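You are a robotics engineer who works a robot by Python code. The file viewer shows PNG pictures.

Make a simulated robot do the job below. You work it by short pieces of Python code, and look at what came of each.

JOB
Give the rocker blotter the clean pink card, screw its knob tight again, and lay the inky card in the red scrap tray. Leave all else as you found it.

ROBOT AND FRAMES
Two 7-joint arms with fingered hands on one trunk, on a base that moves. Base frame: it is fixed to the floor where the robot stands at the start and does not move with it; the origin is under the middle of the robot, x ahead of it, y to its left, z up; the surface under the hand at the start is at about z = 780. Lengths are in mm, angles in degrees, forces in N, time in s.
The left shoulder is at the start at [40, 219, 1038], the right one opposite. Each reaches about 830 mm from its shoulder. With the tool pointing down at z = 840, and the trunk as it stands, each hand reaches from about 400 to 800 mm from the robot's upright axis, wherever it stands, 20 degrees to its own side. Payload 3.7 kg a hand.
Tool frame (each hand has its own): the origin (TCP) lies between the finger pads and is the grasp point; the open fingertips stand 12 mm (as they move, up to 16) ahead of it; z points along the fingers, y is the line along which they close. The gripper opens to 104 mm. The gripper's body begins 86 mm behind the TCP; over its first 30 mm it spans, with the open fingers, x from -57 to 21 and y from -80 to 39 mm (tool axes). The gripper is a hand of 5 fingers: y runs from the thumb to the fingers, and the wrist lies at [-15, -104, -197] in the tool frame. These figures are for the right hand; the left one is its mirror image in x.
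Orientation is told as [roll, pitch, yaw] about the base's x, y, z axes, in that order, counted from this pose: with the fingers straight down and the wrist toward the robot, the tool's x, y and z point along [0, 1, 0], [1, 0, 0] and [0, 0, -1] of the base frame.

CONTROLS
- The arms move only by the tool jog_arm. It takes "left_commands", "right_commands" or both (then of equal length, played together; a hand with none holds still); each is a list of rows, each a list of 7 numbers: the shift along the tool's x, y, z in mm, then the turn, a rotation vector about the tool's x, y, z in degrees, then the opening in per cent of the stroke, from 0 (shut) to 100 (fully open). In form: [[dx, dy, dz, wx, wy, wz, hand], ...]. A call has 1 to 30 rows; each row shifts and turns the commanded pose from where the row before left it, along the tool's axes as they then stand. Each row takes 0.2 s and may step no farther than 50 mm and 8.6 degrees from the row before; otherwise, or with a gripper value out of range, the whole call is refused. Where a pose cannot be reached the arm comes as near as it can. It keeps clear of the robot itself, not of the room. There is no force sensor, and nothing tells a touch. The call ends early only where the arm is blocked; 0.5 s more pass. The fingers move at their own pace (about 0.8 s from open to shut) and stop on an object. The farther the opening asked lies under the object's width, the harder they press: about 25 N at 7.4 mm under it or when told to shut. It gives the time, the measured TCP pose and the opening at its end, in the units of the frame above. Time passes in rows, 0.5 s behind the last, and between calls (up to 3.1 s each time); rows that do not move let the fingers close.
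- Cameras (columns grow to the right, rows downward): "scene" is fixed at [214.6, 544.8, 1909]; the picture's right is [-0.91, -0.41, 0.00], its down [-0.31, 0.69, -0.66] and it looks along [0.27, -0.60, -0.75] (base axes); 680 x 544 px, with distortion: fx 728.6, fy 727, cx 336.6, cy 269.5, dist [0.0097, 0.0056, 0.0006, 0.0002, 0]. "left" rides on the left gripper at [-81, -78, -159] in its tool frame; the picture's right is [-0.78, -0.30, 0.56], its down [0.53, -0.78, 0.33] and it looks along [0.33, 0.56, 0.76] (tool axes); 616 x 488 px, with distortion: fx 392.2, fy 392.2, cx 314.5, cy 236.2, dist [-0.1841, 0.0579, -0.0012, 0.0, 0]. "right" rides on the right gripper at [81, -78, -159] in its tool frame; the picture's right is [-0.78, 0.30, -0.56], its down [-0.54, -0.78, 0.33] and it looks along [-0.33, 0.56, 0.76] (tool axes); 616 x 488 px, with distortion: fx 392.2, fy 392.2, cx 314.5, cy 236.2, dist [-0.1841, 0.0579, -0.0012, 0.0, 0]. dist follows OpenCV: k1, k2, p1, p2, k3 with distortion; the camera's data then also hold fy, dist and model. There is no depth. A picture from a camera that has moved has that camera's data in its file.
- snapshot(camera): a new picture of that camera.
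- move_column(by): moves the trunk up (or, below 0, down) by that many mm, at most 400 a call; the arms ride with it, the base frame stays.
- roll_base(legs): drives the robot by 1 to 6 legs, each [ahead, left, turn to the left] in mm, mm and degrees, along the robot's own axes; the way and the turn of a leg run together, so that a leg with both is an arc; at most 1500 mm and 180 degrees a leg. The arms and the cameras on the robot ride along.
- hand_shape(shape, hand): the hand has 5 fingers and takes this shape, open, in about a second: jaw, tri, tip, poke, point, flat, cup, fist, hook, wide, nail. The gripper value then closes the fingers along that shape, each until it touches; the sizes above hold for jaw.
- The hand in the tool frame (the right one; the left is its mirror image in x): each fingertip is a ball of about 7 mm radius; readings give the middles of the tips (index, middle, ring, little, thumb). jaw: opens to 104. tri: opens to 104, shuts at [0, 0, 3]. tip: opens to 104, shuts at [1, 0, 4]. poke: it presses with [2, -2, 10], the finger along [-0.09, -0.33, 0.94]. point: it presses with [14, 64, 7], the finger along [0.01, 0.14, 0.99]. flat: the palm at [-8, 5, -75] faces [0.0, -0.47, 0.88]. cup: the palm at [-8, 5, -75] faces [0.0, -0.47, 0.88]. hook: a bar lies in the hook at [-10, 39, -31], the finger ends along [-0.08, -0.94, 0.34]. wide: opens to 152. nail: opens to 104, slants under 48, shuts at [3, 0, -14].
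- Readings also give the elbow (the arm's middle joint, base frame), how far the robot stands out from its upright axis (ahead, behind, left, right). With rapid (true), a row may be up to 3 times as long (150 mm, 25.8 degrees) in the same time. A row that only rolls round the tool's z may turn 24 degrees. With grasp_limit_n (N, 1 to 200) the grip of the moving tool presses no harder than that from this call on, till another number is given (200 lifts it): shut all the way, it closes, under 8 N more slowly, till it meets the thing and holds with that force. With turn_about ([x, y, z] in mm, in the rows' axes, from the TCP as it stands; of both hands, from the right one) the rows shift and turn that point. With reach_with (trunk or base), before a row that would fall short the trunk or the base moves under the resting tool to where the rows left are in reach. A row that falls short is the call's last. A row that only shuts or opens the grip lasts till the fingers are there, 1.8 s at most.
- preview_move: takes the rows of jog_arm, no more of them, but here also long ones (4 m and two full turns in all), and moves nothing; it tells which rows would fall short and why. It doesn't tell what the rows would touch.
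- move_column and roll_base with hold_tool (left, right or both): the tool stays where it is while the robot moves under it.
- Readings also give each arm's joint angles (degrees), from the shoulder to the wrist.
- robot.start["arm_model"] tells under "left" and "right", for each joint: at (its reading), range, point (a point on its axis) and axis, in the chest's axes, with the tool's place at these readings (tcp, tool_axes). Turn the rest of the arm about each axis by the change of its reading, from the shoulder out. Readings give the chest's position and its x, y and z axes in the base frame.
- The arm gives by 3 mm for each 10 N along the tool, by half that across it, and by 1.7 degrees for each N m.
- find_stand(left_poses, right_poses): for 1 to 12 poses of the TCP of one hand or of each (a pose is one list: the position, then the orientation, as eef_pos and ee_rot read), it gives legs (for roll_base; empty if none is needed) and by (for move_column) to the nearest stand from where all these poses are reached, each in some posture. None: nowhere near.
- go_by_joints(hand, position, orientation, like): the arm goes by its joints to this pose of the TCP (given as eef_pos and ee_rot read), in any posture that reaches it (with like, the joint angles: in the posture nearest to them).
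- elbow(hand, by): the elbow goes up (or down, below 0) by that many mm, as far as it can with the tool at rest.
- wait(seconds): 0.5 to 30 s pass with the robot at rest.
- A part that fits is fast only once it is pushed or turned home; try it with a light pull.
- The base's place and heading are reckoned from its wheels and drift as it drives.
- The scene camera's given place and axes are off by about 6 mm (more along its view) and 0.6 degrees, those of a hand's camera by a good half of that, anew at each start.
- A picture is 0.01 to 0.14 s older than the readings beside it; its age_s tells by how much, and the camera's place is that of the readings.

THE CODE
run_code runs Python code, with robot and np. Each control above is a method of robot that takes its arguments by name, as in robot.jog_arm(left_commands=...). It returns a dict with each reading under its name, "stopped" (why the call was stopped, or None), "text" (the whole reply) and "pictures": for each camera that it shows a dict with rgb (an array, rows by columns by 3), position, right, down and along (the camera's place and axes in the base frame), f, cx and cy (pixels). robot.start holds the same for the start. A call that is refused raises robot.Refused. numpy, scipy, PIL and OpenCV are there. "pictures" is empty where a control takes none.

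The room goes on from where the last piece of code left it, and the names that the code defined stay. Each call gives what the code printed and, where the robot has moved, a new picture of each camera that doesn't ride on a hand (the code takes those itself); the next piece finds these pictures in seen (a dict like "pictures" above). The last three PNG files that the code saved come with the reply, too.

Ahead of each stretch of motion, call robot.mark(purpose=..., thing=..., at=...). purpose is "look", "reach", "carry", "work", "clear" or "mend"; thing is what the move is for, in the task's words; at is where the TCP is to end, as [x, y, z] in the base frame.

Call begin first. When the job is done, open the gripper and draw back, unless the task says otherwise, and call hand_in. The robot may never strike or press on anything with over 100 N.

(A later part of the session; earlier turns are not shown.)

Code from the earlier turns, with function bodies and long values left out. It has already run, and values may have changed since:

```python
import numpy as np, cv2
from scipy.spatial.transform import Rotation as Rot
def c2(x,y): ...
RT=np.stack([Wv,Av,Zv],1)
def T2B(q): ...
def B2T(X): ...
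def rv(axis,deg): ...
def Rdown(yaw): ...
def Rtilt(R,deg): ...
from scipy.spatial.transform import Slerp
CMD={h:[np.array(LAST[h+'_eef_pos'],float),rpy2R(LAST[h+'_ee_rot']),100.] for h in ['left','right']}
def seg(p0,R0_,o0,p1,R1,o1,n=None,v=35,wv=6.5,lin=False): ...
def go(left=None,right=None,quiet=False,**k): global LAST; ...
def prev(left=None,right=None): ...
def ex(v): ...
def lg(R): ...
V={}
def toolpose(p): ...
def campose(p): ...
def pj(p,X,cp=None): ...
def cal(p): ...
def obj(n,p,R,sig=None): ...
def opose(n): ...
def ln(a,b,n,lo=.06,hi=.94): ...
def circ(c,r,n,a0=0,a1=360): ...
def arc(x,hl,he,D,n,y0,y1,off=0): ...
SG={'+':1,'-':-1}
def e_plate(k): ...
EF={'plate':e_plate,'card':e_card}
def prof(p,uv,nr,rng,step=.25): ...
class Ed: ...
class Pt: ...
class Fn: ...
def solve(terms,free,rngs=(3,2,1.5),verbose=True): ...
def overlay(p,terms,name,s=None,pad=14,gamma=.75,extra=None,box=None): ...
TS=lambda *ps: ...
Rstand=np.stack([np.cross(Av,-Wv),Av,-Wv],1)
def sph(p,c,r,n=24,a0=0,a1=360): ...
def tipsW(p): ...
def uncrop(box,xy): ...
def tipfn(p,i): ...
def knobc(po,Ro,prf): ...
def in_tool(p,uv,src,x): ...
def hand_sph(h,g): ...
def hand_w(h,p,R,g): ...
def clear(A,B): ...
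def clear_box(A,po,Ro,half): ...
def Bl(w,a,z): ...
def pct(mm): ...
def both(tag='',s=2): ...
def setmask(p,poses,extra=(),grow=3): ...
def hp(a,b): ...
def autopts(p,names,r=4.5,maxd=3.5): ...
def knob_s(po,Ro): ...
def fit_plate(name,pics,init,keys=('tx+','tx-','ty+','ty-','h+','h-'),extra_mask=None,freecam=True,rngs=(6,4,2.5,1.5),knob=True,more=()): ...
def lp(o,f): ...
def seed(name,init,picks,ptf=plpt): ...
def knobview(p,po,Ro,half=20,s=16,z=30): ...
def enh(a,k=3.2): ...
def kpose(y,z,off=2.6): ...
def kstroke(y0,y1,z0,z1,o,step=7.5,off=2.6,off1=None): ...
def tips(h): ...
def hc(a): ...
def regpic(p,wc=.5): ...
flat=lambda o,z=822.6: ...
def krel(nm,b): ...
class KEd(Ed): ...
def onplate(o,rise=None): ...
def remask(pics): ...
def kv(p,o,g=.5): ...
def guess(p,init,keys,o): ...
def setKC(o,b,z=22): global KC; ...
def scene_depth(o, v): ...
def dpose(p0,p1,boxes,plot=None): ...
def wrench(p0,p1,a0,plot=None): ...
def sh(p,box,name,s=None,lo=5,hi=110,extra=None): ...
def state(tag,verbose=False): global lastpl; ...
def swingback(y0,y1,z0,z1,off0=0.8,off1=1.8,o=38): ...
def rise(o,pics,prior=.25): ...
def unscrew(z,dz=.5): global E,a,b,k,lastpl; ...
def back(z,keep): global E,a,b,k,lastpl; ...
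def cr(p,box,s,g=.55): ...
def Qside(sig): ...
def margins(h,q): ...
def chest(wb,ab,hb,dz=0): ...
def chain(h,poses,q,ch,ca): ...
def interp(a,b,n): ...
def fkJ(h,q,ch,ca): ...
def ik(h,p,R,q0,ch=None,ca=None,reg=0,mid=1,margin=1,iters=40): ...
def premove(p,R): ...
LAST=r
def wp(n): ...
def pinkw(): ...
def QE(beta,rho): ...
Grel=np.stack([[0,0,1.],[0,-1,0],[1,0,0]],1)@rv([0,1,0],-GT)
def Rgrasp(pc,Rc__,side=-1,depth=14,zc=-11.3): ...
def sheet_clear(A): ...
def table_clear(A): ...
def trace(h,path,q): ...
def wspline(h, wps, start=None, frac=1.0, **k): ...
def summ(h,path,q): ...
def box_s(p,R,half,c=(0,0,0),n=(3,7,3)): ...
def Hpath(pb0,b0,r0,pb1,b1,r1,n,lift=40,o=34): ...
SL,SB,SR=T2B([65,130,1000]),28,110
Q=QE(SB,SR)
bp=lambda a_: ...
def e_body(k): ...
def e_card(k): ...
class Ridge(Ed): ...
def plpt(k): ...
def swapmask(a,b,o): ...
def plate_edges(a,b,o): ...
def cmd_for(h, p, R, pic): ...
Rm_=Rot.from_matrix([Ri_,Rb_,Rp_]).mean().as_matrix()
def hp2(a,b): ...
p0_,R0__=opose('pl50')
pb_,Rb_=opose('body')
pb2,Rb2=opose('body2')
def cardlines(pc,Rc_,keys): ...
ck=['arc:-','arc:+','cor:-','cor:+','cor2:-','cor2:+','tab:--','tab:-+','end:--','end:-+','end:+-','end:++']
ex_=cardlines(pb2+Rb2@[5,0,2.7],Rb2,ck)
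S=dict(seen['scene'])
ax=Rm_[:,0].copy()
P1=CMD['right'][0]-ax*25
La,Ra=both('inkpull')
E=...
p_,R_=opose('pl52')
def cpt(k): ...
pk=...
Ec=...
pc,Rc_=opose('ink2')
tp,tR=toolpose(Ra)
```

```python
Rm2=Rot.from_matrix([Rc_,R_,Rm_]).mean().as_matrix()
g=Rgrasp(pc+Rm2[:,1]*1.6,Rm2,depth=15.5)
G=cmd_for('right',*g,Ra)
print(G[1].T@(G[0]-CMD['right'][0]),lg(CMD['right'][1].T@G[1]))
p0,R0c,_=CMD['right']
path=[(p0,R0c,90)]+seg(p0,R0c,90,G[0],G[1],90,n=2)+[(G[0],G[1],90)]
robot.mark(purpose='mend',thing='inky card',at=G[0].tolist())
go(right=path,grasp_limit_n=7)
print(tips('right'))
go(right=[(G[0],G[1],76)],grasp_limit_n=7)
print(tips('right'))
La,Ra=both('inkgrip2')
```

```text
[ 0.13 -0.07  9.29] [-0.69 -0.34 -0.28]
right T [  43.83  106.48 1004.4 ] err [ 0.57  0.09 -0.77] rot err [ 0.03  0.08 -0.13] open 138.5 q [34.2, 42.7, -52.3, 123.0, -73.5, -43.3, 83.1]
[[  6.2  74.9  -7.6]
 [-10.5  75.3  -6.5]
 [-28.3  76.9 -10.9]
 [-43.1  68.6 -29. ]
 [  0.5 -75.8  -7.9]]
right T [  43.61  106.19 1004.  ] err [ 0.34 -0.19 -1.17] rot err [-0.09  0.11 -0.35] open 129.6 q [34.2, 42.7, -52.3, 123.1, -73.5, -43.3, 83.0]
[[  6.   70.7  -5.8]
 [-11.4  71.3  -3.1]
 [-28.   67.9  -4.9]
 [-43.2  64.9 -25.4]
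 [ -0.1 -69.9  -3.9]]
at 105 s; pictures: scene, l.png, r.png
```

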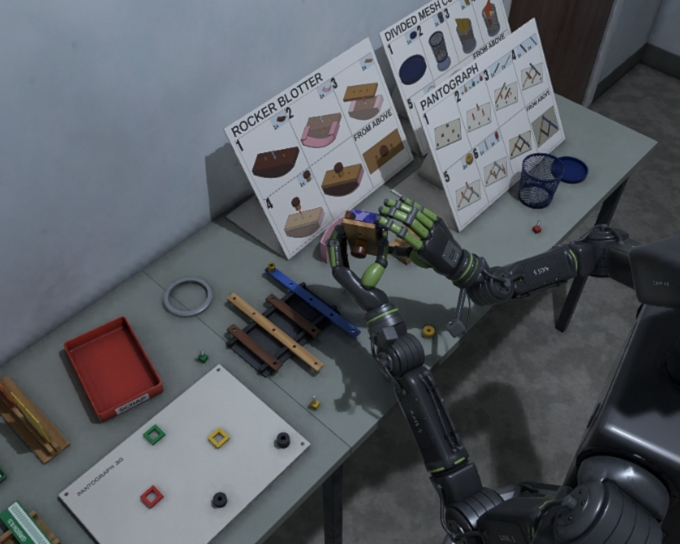

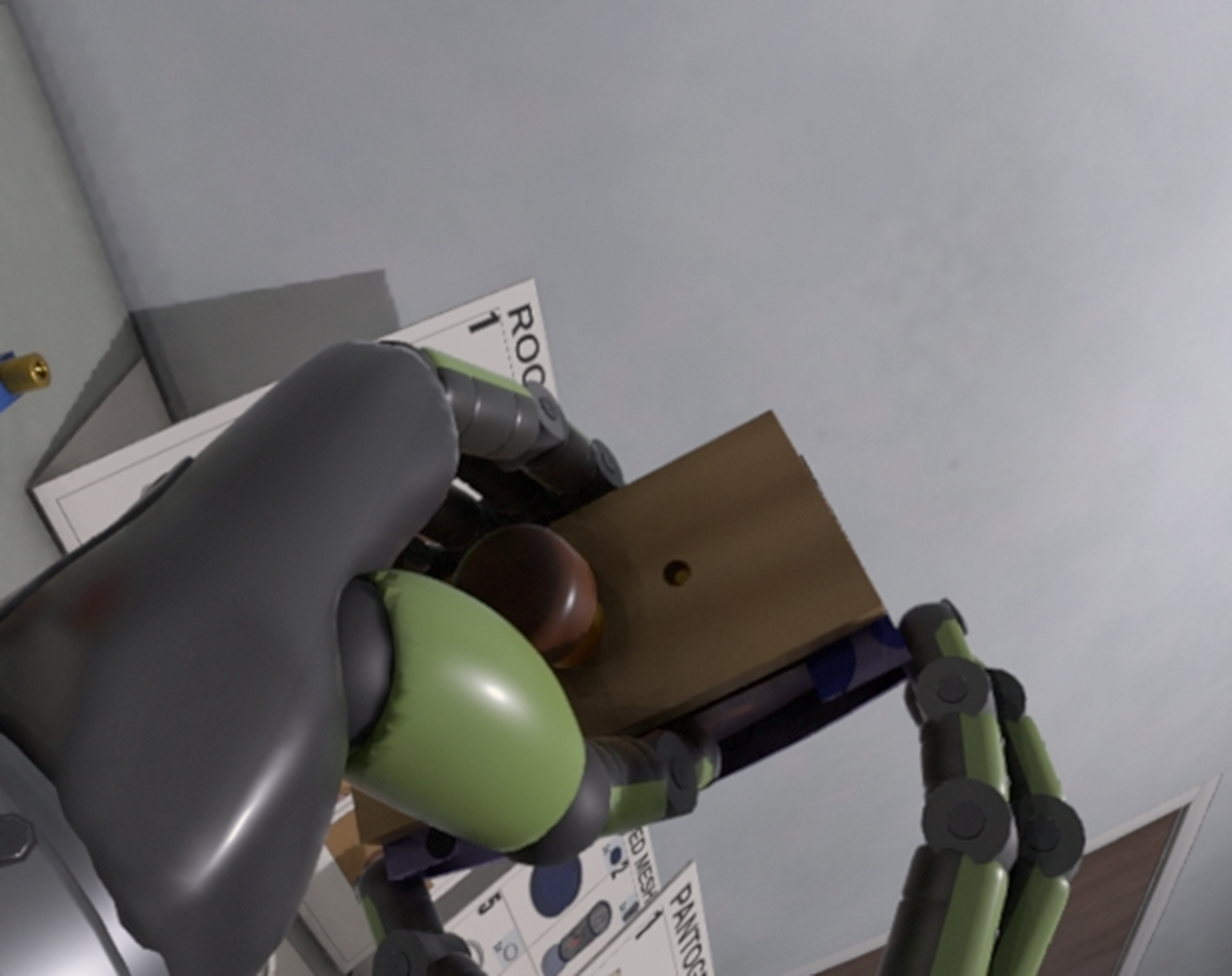

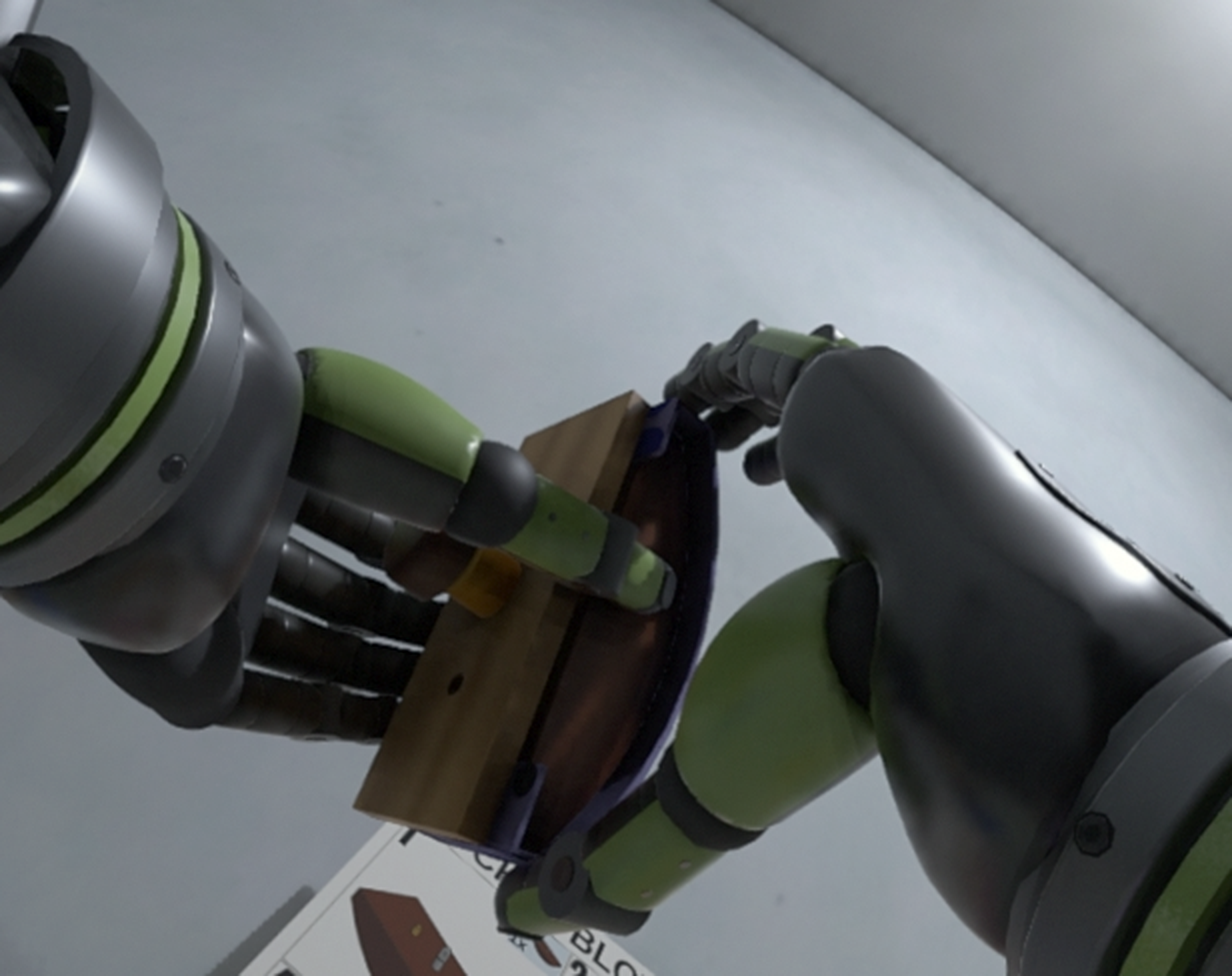

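```python
def fit_swap(nm,cn,a,b,xout,prevpl,pk=(),show_=True):
    obj(nm,*opose(prevpl),[5]*3+[3]*3)
    swapmask(a,b,nm)
    E=[Ed(a,nm,'plate',k) for k in ('tx+','h-')]+[Ed(a,nm,'plate','tx-',.03,.4),Ed(a,nm,'plate','ty-',.8,1)]+[Ed(b,nm,'plate',k) for k in ('tx-','ty-','ty+','h+')]+[Ed(b,nm,'plate','tx+',.62,1),Ed(b,nm,'plate','bx-',.2,.8)]
    solve(E,['o_'+nm]+TS(a,b),(5,3,2,1.5))
    p_,R_=opose(nm); print('plate',Q.T@(p_-SL),lg(Q.T@R_))
    obj(cn,p_+R_@[-xout,0,-8.0],R_,[10,2,2,2,2,2])
    if pk: solve([Pt(p,k,uv,1.0,lp(cn,cpt(k))) for p,k,uv in pk],['o_'+cn],(1,))
    f=min(.9,xout/53*.95)
    Ec=[Ed(a,cn,'card','arc:-',.0,.4),Ed(a,cn,'card','tip:-',0,f),Ed(a,cn,'card','cor:+',0,f),Ed(b,cn,'card','arc:-',.1,.6),Ed(b,cn,'card','tip:+',0,f),Ed(b,cn,'card','tip:-',0,f),Ed(b,cn,'card','tab:-+'),Ed(b,cn,'card','tab:--'),Ed(a,cn,'card','tab:--'),Ed(a,cn,'card','tab:-+')]
    solve(Ec,['o_'+cn],(2.5,1.5,1.2))
    pc,Rc_=opose(cn); print('card in plate',R_.T@(pc-p_),lg(R_.T@Rc_))
    print('tips in card',(tipsW(b)-pc)@Rc_)
    tp,tR=toolpose(b); print('card in tool',tR.T@(pc-tp),lg(Grel@tR.T@Rc_))
    if show_: overlay(b,E+Ec,'a.png',gamma=.55); overlay(a,E+Ec,'b.png',gamma=.55)
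    return E,Ec
E,Ec=fit_swap('pl53','ink3',La,Ra,10,'pl52',[(La,'t--',c2(822,699)),(La,'c--',c2(911,658)),(La,'c-+',c2(389,880)),(Ra,'t-+',c2(542,764)),(Ra,'c--',c2(677,400)),(Ra,'t--',c2(663,452))])
sh(La,(160,400,260,488),'c.png',hi=140)
```

```text
n 114 median px 0.096 rms 0.252
plate [-0.54  0.17  7.58] [-1.12  0.93  1.66]
n 12 median px 0.396 rms 0.743
n 62 median px 0.215 rms 0.418
card in plate [-8.79 -1.04 -9.34] [-0.57 -0.48 -1.75]
tips in card [[-23.37 -69.48  -4.79]
 [-23.92 -69.78 -22.4 ]
 [-28.9  -66.29 -38.31]
 [-51.97 -64.06 -49.41]
 [-28.6   71.12  -8.52]]
card in tool [14.31  2.2  19.4 ] [-1.05 -0.67 -2.44]
at 105 s; pictures: a.png, b.png, c.png
```

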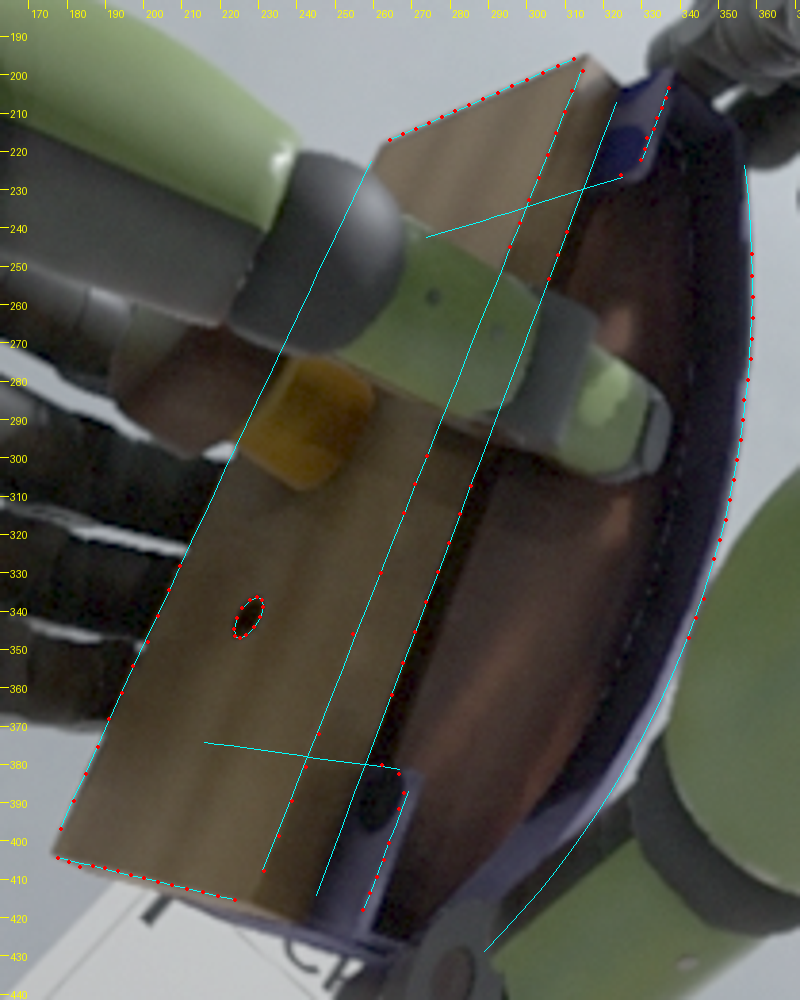

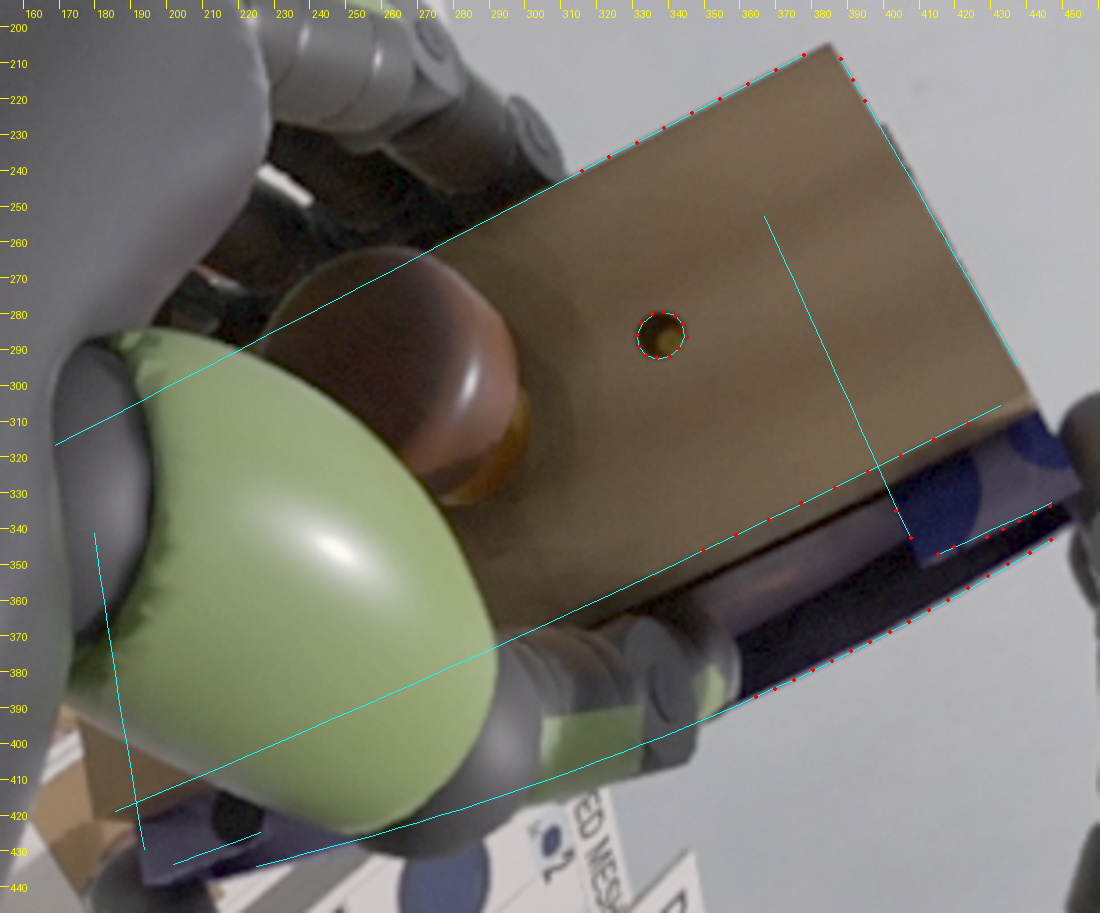

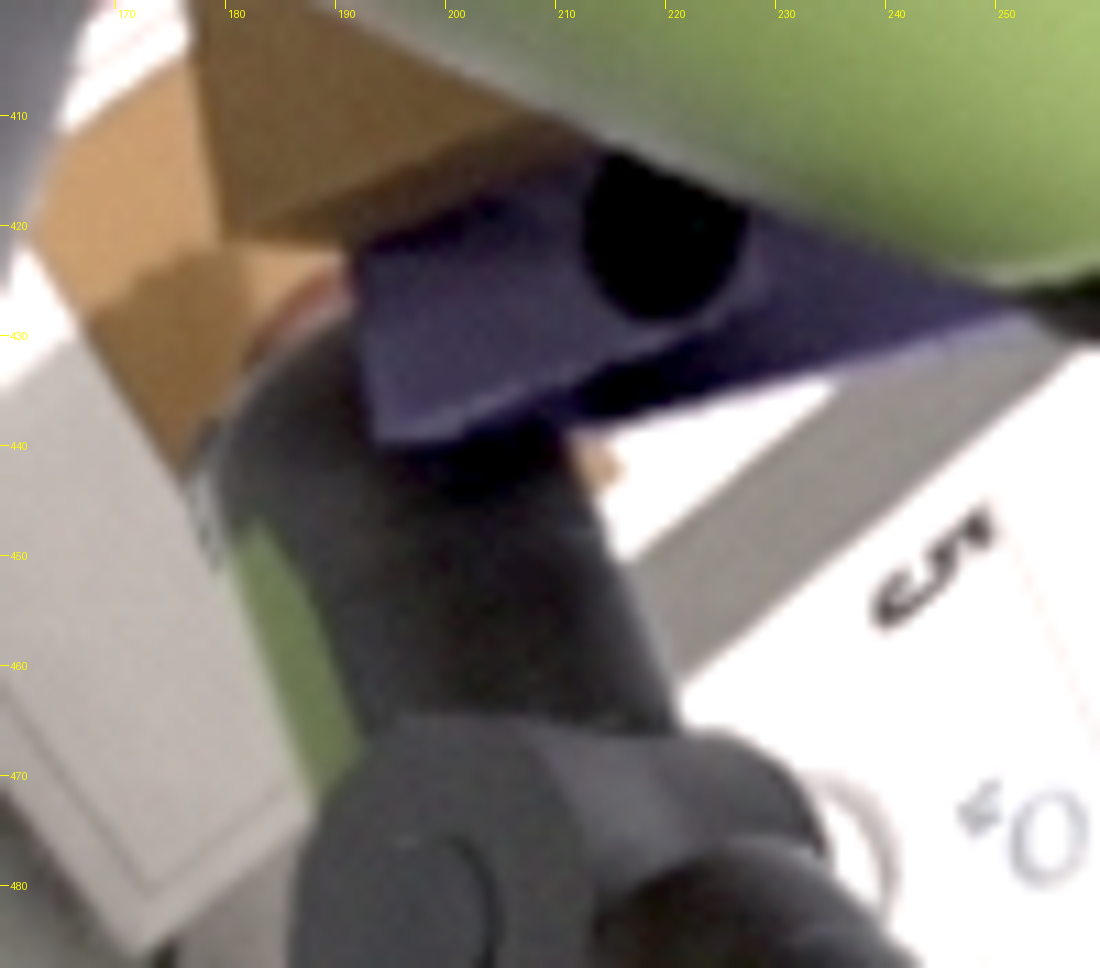

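```python
p0,R0c,_=CMD['right']
robot.mark(purpose='work',thing='inky card',at=(p0-ax*60).tolist())
go(right=[(p0,R0c,72)],grasp_limit_n=12); print(tips('right'))
go(right=seg(p0,R0c,72,p0-ax*20,R0c,72,n=3)); print(tips('right'))
La,Ra=both('inkpull2')
E,Ec=fit_swap('pl54','ink4',La,Ra,28,'pl53',show_=False)
```

```text
right T [  43.36  106.32 1004.1 ] err [ 0.09 -0.07 -1.07] rot err [ 0.07  0.25 -0.16] open 124.7 q [34.2, 42.7, -52.3, 123.1, -73.3, -43.4, 82.8]
[[  6.3  70.6  -5. ]
 [-11.3  67.1  -1.4]
 [-26.4  66.5  -3.2]
 [-42.8  62.6 -23. ]
 [ -0.4 -67.3  -3.1]]
right T [  25.8   97.  1005.9] err [ 0.38 -0.39 -0.08] rot err [ 0.07  0.25 -0.16] open 124.0 q [31.8, 44.9, -51.9, 127.3, -72.9, -44.7, 81.4]
[[  6.3  70.6  -5. ]
 [-11.3  67.1  -1.4]
 [-26.8  64.7  -3.1]
 [-42.2  62.  -22.7]
 [ -0.4 -67.3  -3.1]]
n 111 median px 0.16 rms 0.341
plate [-1.17  0.15  7.61] [-1.45  1.12  2.5 ]
n 76 median px 0.151 rms 0.357
card in plate [-28.68  -1.39  -8.01] [ 0.44 -0.94 -0.96]
tips in card [[-23.61 -69.48  -5.74]
 [-23.44 -65.82 -23.67]
 [-28.07 -63.36 -38.55]
 [-50.26 -60.89 -49.96]
 [-25.07  68.47 -11.46]]
card in tool [15.98  1.43 18.24] [-0.5  -0.87 -0.86]
at 106 s; pictures: scene, l.png, r.png
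```

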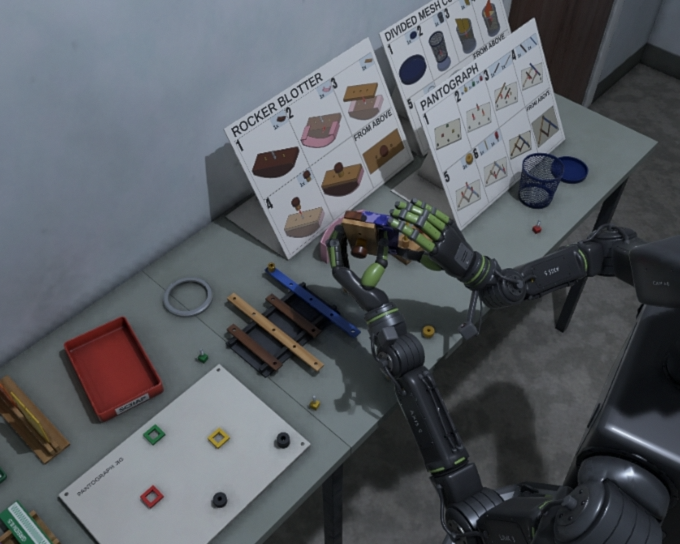

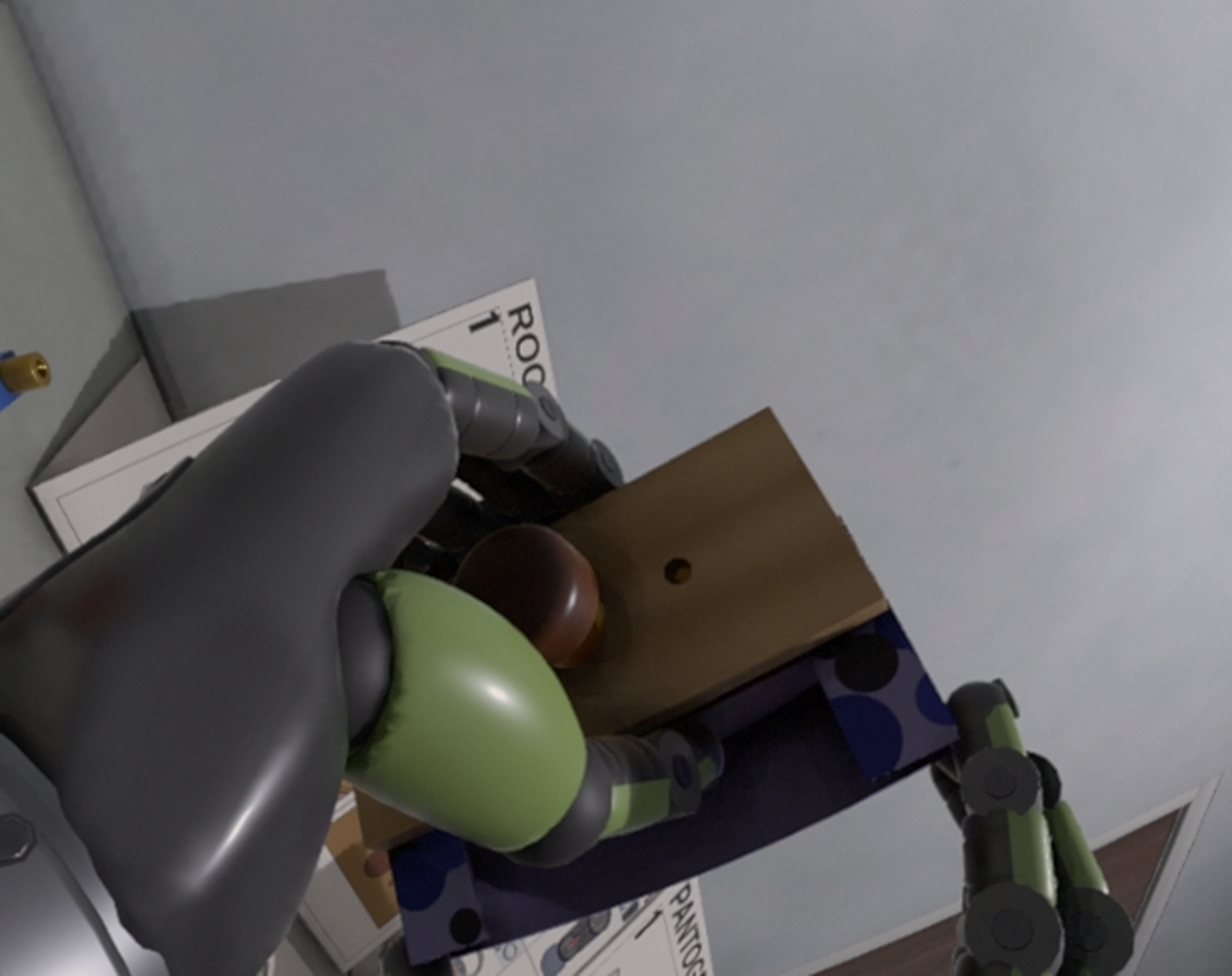

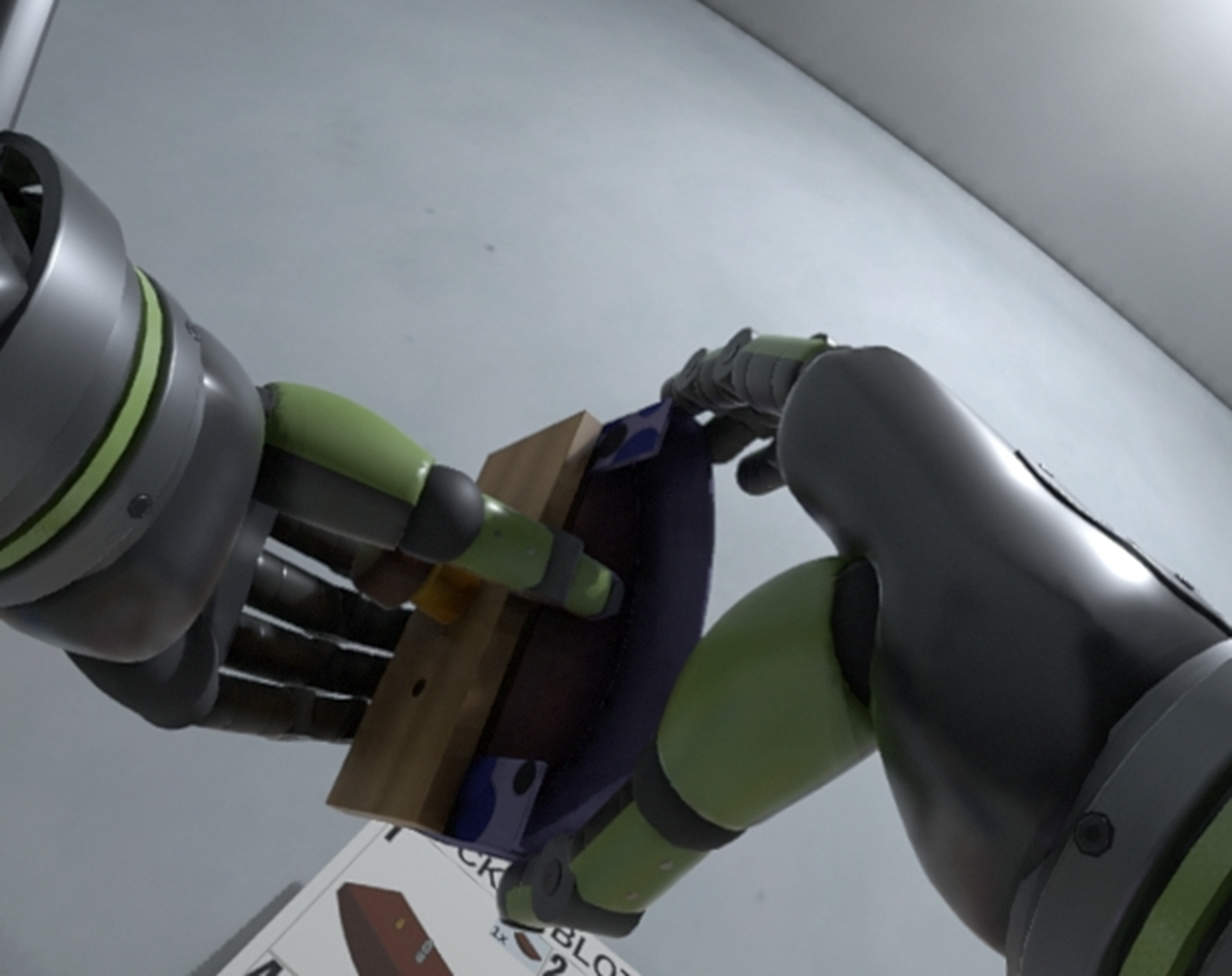

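```python
def held(cn,pic):
    pc,Rc_=opose(cn); tp,tR=toolpose(pic); return tR.T@(pc-tp),tR.T@Rc_
def tool_for(CT,pc,Rc_):
    R=Rc_@CT[1].T; return pc-R@CT[0],R
def card_sph(pc,Rc_):
    hl,hw,he,D,tl,t=V['card']; A=EF['card']('arc:+')[0][::3,1:]
    prof_=np.r_[A,[[s*hl,z] for s in(-1,1) for z in(0,-he/2,-he)],[[s*(hl-d),0] for s in(-1,1) for d in(10,tl)]]
    X=np.array([[x,y,z] for x in np.linspace(-hw,hw,5) for y,z in prof_]); return pc+X@Rc_.T,np.ones(len(X)),['card']*len(X)
CT=held('ink4',Ra); print(RT.T@Rstand)
pp_,Rp_=opose('pl54'); Lh=hand_w('left',*toolpose(La),43.2)
BOX=(pp_+Rp_@[0,0,-21],Rp_,[27,64,21])
PARK=T2B([-35,-172,779.3+26.3])
p0,R0c,_=CMD['right']
p1=p0-ax*38
hov=tool_for(CT,PARK+[0,0,14],Rstand)
midR=Slerp([0,1],Rot.from_matrix([R0c,hov[1]]))
pull=seg(p0,R0c,72,p1,R0c,72,n=4,lin=True)
W1=(p1-ax*14-Rp_[:,2]*16,midR(.05).as_matrix(),72)
W2=(T2B([-15,-70,965]),midR(.55).as_matrix(),72)
W3=(hov[0]+[0,0,35],midR(.97).as_matrix(),72)
tr_=wspline('right',[W1,W2,W3,(*hov,72)],start=pull[-1],frac=.6,v=30,wv=6)
path=pull+tr_
print(len(path),np.degrees(np.linalg.norm(Rot.from_matrix(R0c.T@hov[1]).as_rotvec())))
trq=trace('right',path,LAST['right_joint angles'])
for (p,R,o),(q,e) in zip(path,trq):
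    cs=card_sph(p+R@CT[0],R@CT[1]); hs=hand_w('right',p,R,126)
    print(B2T(p).round(0),'card-left',clear(cs,Lh)[0],'card-box',clear_box(cs,*BOX)[0],'hand-left',clear(hs,Lh)[0],'low',cs[0][:,2].min().round(0),'m',round(margins('right',q),0),round(e,1),q.round(0))
```

```text
[[ 0.  0. -1.]
 [ 0.  1. -0.]
 [ 1.  0.  0.]]
26 117.14739884904915
[  17.   93. 1006.] card-left 14.7 card-box -12.4 hand-left 50.9 low 942.0 m 15.0 0.0 [ 30.  46. -51. 129. -74. -45.  82.]
[   8.   89. 1007.] card-left 15.0 card-box -8.8 hand-left 55.2 low 943.0 m 13.0 0.0 [ 28.  47. -50. 131. -74. -45.  82.]
[  -0.   85. 1007.] card-left 14.4 card-box 0.6 hand-left 60.2 low 943.0 m 12.0 0.0 [ 27.  48. -49. 132. -74. -45.  81.]
[  -8.   80. 1008.] card-left 17.0 card-box 10.1 hand-left 66.0 low 943.0 m 10.0 0.0 [ 25.  49. -49. 134. -74. -45.  81.]
[ -12.   68. 1011.] card-left 29.2 card-box 16.4 hand-left 75.4 low 948.0 m 10.0 0.0 [ 23.  51. -46. 134. -80. -45.  89.]
[ -14.   57. 1015.] card-left 38.9 card-box 20.0 hand-left 83.8 low 951.0 m 11.0 0.0 [ 21.  53. -45. 133. -86. -46.  99.]
[ -15.   47. 1018.] card-left 40.6 card-box 21.9 hand-left 86.6 low 954.0 m 12.0 0.0 [ 20.  55. -44. 132. -92. -48. 109.]
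[ -15.   36. 1019.] card-left 43.9 card-box 24.4 hand-left 90.5 low 955.0 m 15.0 0.0 [ 20.  57. -45. 129. -98. -52. 119.]
[ -15.   23. 1018.] card-left 48.9 card-box 27.6 hand-left 95.3 low 955.0 m 18.0 0.0 [  21.   58.  -48.  126. -103.  -58.  129.]
[ -14.   10. 1015.] card-left 55.8 card-box 31.7 hand-left 101.2 low 953.0 m 21.0 0.0 [  25.   60.  -53.  123. -106.  -65.  138.]
[ -14.   -3. 1010.] card-left 64.5 card-box 36.7 hand-left 108.2 low 949.0 m 25.0 0.0 [  30.   61.  -60.  119. -108.  -74.  146.]
[ -13.  -17. 1003.] card-left 74.8 card-box 42.9 hand-left 116.4 low 944.0 m 20.0 0.0 [  36.   62.  -70.  114. -109.  -84.  152.]
[-13. -32. 994.] card-left 85.4 card-box 50.5 hand-left 125.6 low 938.0 m 13.0 0.0 [  43.   61.  -80.  109. -108.  -93.  159.]
[-13. -46. 983.] card-left 95.9 card-box 59.5 hand-left 135.6 low 930.0 m 6.0 0.0 [  46.   59.  -85.  104. -108. -102.  166.]
[-14. -61. 972.] card-left 107.6 card-box 70.4 hand-left 146.0 low 923.0 m 1.0 0.8 [  48.   57.  -89.   99. -107. -109.  171.]
[-16. -75. 961.] card-left 120.4 card-box 82.8 hand-left 156.8 low 915.0 m 1.0 11.4 [  49.   55.  -92.   95. -105. -114.  171.]
[-18. -90. 949.] card-left 134.8 card-box 96.5 hand-left 168.5 low 908.0 m 1.0 24.6 [  44.   52.  -86.   90. -106. -114.  171.]
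[ -20. -104.  937.] card-left 150.7 card-box 111.0 hand-left 181.3 low 900.0 m 1.0 37.5 [  39.   50.  -80.   86. -106. -114.  171.]
[ -21. -118.  923.] card-left 167.7 card-box 126.3 hand-left 194.9 low 891.0 m 1.0 50.3 [  35.   47.  -74.   81. -106. -114.  171.]
[ -22. -131.  907.] card-left 185.3 card-box 141.9 hand-left 209.1 low 880.0 m 1.0 62.6 [  32.   44.  -70.   75. -105. -114.  171.]
[ -23. -143.  891.] card-left 202.4 card-box 157.5 hand-left 223.7 low 869.0 m 1.0 73.5 [  29.   41.  -65.   70. -104. -114.  171.]
[ -23. -154.  873.] card-left 219.2 card-box 172.8 hand-left 238.3 low 856.0 m 1.0 82.6 [  27.   38.  -61.   64. -103. -114.  171.]
[ -23. -163.  855.] card-left 235.6 card-box 187.7 hand-left 249.8 low 842.0 m 1.0 89.6 [  25.   35.  -57.   58. -102. -114.  171.]
[ -23. -170.  837.] card-left 251.1 card-box 201.7 hand-left 260.3 low 828.0 m 1.0 94.3 [  23.   32.  -53.   52. -101. -114.  171.]
[ -23. -172.  818.] card-left 262.9 card-box 211.7 hand-left 267.6 low 811.0 m 1.0 97.2 [  22.   29.  -51.   46. -101. -114.  171.]
[ -23. -171.  799.] card-left 271.2 card-box 220.5 hand-left 273.1 low 793.0 m 1.0 100.6 [  22.   26.  -49.   40. -100. -114.  171.]
at 106 s; pictures: none, as the robot has not moved
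```

```python
Rst2=Rstand@rv([0,0,1],180)
hov=tool_for(CT,PARK+[0,0,14],Rst2); print(lg(Rtilt(Rdown(90),-10).T@hov[1]))
midR=Slerp([0,1],Rot.from_matrix([R0c,hov[1]]))
W1=(p1-ax*12-Rp_[:,2]*18,midR(.06).as_matrix(),72)
W2=(T2B([-10,-75,945]),midR(.6).as_matrix(),72)
W3=(hov[0]+[0,0,30],midR(.97).as_matrix(),72)
tr_=wspline('right',[W1,W2,W3,(*hov,72)],start=pull[-1],frac=.6,v=30,wv=6)
path=pull+tr_
print(len(path),np.degrees(np.linalg.norm(Rot.from_matrix(R0c.T@hov[1]).as_rotvec())))
def report(path,CT=None,g=126,q=None,step=1):
    trq=trace('right',path,LAST['right_joint angles'] if q is None else q)
    for i,((p,R,o),(q,e)) in enumerate(zip(path,trq)):
        if i%step and i<len(path)-1: continue
        hs=hand_w('right',p,R,g); s=''
        if CT is not None:
            cs=card_sph(p+R@CT[0],R@CT[1]); s='card-left %.0f card-box %.0f low %.0f'%(clear(cs,Lh)[0],clear_box(cs,*BOX)[0],cs[0][:,2].min())
        print(i,B2T(p).round(0),s,'hand-left',clear(hs,Lh)[0],'hand-box',clear_box(hs,*BOX)[0],'m',round(margins('right',q),0),round(e,1),q.round(0))
    return trq[-1][0]
qend=report(path,CT)
r=prev(right=path)
```

```text
[ 0.94 -0.87  0.35]
22 96.08148059399275
0 [  17.   93. 1006.] card-left 15 card-box -12 low 942 hand-left 50.9 hand-box 20.3 m 15.0 0.0 [ 30.  46. -51. 129. -74. -45.  82.]
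1 [   8.   89. 1007.] card-left 15 card-box -9 low 943 hand-left 55.2 hand-box 29.7 m 13.0 0.0 [ 28.  47. -50. 131. -74. -45.  82.]
2 [  -0.   85. 1007.] card-left 14 card-box 1 low 943 hand-left 60.2 hand-box 39.1 m 12.0 0.0 [ 27.  48. -49. 132. -74. -45.  81.]
3 [  -8.   80. 1008.] card-left 17 card-box 10 low 943 hand-left 66.0 hand-box 48.5 m 10.0 0.0 [ 25.  49. -49. 134. -74. -45.  81.]
4 [ -11.   69. 1013.] card-left 27 card-box 17 low 947 hand-left 70.5 hand-box 53.5 m 7.0 0.0 [ 25.  53. -46. 137. -68. -44.  79.]
5 [ -11.   58. 1014.] card-left 29 card-box 20 low 946 hand-left 70.8 hand-box 55.6 m 5.0 0.0 [ 25.  58. -44. 139. -62. -42.  79.]
6 [  -9.   46. 1011.] card-left 24 card-box 20 low 940 hand-left 66.2 hand-box 55.0 m 4.0 0.0 [ 25.  65. -42. 140. -55. -39.  80.]
7 [  -7.   33. 1006.] card-left 22 card-box 21 low 933 hand-left 62.4 hand-box 55.3 m 3.0 0.0 [ 25.  71. -39. 141. -50. -35.  82.]
8 [  -6.   18. 1000.] card-left 25 card-box 25 low 925 hand-left 60.6 hand-box 57.4 m 3.0 0.0 [ 25.  79. -37. 141. -46. -30.  86.]
9 [ -5.   2. 992.] card-left 31 card-box 30 low 916 hand-left 62.2 hand-box 61.3 m 5.0 0.0 [ 24.  86. -34. 139. -45. -23.  93.]
10 [ -5. -15. 983.] card-left 47 card-box 38 low 907 hand-left 68.5 hand-box 67.1 m 7.0 0.0 [ 25.  93. -34. 137. -50. -16. 104.]
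11 [ -5. -33. 973.] card-left 68 card-box 47 low 897 hand-left 79.9 hand-box 74.5 m 9.0 0.0 [ 37.  97. -44. 135. -60.  -7. 118.]
12 [ -7. -51. 961.] card-left 93 card-box 58 low 886 hand-left 95.7 hand-box 83.3 m 13.0 0.0 [ 62.  97. -65. 131. -51.   6. 110.]
13 [ -9. -70. 949.] card-left 119 card-box 74 low 875 hand-left 114.9 hand-box 92.8 m 16.0 0.0 [ 61.  98. -63. 128. -48.  16. 108.]
14 [-12. -89. 936.] card-left 145 card-box 97 low 865 hand-left 135.5 hand-box 103.3 m 20.0 0.0 [ 59.  98. -60. 124. -48.  26. 108.]
15 [ -13. -110.  923.] card-left 171 card-box 124 low 855 hand-left 157.2 hand-box 118.5 m 24.0 0.0 [ 58.  97. -57. 120. -49.  35. 108.]
16 [ -14. -130.  910.] card-left 194 card-box 151 low 846 hand-left 177.2 hand-box 135.5 m 29.0 0.0 [ 56.  96. -54. 115. -50.  44. 108.]
17 [ -15. -148.  898.] card-left 216 card-box 172 low 838 hand-left 196.2 hand-box 150.6 m 32.0 0.0 [ 55.  94. -52. 112. -53.  52. 109.]
18 [ -18. -162.  886.] card-left 235 card-box 188 low 830 hand-left 212.7 hand-box 163.6 m 35.0 0.0 [ 55.  92. -51. 109. -56.  59. 109.]
19 [ -21. -171.  875.] card-left 250 card-box 201 low 824 hand-left 225.3 hand-box 174.3 m 37.0 0.0 [ 54.  90. -50. 107. -59.  64. 111.]
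20 [ -23. -174.  862.] card-left 261 card-box 211 low 813 hand-left 232.3 hand-box 181.8 m 38.0 0.0 [ 54.  88. -50. 106. -61.  67. 111.]
21 [ -23. -173.  841.] card-left 271 card-box 220 low 793 hand-left 240.5 hand-box 189.1 m 39.0 0.0 [ 53.  87. -52. 105. -63.  66. 111.]
every row is in reach
right fingertips at the last pose, as now bent (base frame): [[367.0, -438.0, 843.0], [383.0, -447.0, 844.0], [397.0, -454.0, 848.0], [407.0, -460.0, 870.0], [328.0, -571.0, 845.0]]
at 106 s; pictures: scene
```

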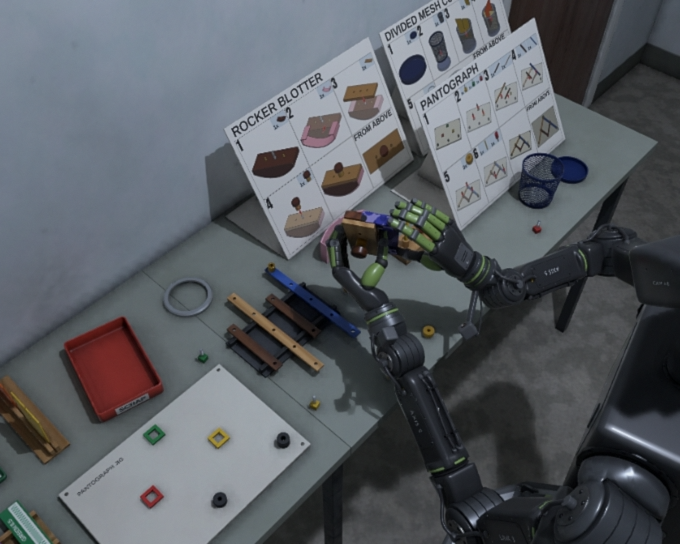

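```python
def col(w,a,z1,r,nm): 
    zs=np.arange(785,z1+1,6.); return np.array([T2B([w,a,z]) for z in zs]),np.full(len(zs),float(r)),[nm]*len(zs)
def cat(*A): return np.concatenate([a[0] for a in A]),np.concatenate([a[1] for a in A]),sum([list(a[2]) for a in A],[])
OBS=cat(col(100,-51,878,8,'pencil'),col(95,-101,838,10,'peg'),col(-65,-292,800,14,'cube'),col(-15,-370,880,48,'cup'),col(-65,80,794,16,'washer'),col(119,103,794,16,'washer'),*[col(w,a,794,12,'block') for w in(82,105) for a in np.arange(-120,-37,12)])
def evalp(path,CT=None,g=126,q=None):
    trq=trace('right',path,LAST['right_joint angles'] if q is None else q); m=[]
    for (p,R,o),(q,e) in zip(path,trq):
        hs=hand_w('right',p,R,g); A=hs if CT is None else cat(hs,card_sph(p+R@CT[0],R@CT[1]))
        m.append([margins('right',q),-e,clear(A,Lh)[0],clear_box(A,*BOX)[0],clear(A,OBS)[0],sheet_clear(A)])
    return np.array(m),np.array([q for q,e in trq])
for w2,f2,fr in [((-10,-75,945),.6,.6),((5,-70,975),.4,.6),((10,-70,975),.35,.9),((10,-80,965),.4,1.0),((0,-90,960),.35,.8),((15,-60,985),.3,.8)]:
    W1=(p1-ax*6-Rp_[:,2]*22,midR(.04).as_matrix(),72); W2=(T2B(w2),midR(f2).as_matrix(),72)
    t_=wspline('right',[W1,W2,(hov[0]+[0,0,30],midR(.95).as_matrix(),72),(*hov,72)],start=pull[-1],frac=fr,v=30,wv=6)
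    m,qs=evalp(pull+t_,CT); print(w2,f2,fr,len(t_),m[4:].min(0).round(0),'maxdq',np.abs(np.diff(qs,axis=0)).max().round(0),'maxstep',max(np.linalg.norm(a[0]-b[0]) for a,b in zip(t_[1:],t_[:-1])).round(0))
```

```text
(-10, -75, 945) 0.6 0.6 18 [ 5. -0. 21. 14. 48. 51.] maxdq 30.0 maxstep 26.0
(5, -70, 975) 0.4 0.6 18 [  1. -48.  26.  14.  48.  51.] maxdq 20.0 maxstep 27.0
(10, -70, 975) 0.35 0.9 20 [  1. -48.  26.  14.  48.  51.] maxdq 17.0 maxstep 26.0
(10, -80, 965) 0.4 1.0 20 [  1. -48.  25.  14.  48.  51.] maxdq 18.0 maxstep 26.0
(0, -90, 960) 0.35 0.8 20 [  1. -48.  26.  14.  48.  51.] maxdq 17.0 maxstep 30.0
(15, -60, 985) 0.3 0.8 20 [  1. -48.  27.  14.  48.  51.] maxdq 18.0 maxstep 26.0
at 106 s; pictures: none, as the robot has not moved
```

```python
W1=(p1-ax*8-Rp_[:,2]*22,midR(.05).as_matrix(),72); W2=(T2B([-6,-75,945]),midR(.62).as_matrix(),72)
t_=wspline('right',[W1,W2,(hov[0]+[0,0,30],midR(.96).as_matrix(),72),(*hov,72)],start=pull[-1],frac=.6,v=30,wv=6)
path=pull+t_
m,qs=evalp(path,CT); print(m[4:].min(0).round(0),qs[-1].round(0))
r=prev(right=path); print([k for k in r])
if 'every row is in reach' in r['text'] and m[:,1].min()>-1:
    robot.mark(purpose='carry',thing='inky card',at=(hov[0]-[0,0,14]).tolist())
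    go(right=path); print(tips('right'))
    La,Ra=both('inkhover')
```

```text
[ 4. -0. 21. 15. 48. 51.] [ 26.  84. -23. 105. -66.  69. 112.]
every row is in reach
right fingertips at the last pose, as now bent (base frame): [[368.0, -438.0, 843.0], [383.0, -447.0, 844.0], [397.0, -454.0, 848.0], [407.0, -460.0, 870.0], [328.0, -571.0, 845.0]]
['stopped', 'text', 'every row is in reach', 'right fingertips at the last pose, as now bent (base frame)', 'pictures']
right T [ -22.91 -172.55  840.3 ] err [-0.15  0.67 -0.24] rot err [-0.04  0.27 -0.09] open 120.2 q [-16.0, 105.7, 3.1, 105.9, -44.3, 51.0, 99.0]
[[  5.6  71.8  -4.4]
 [-10.5  65.8  -0.9]
 [-26.7  64.1  -2. ]
 [-42.8  59.9 -21.7]
 [  0.1 -66.6  -1.7]]
at 111 s; pictures: scene, l.png, r.png
```

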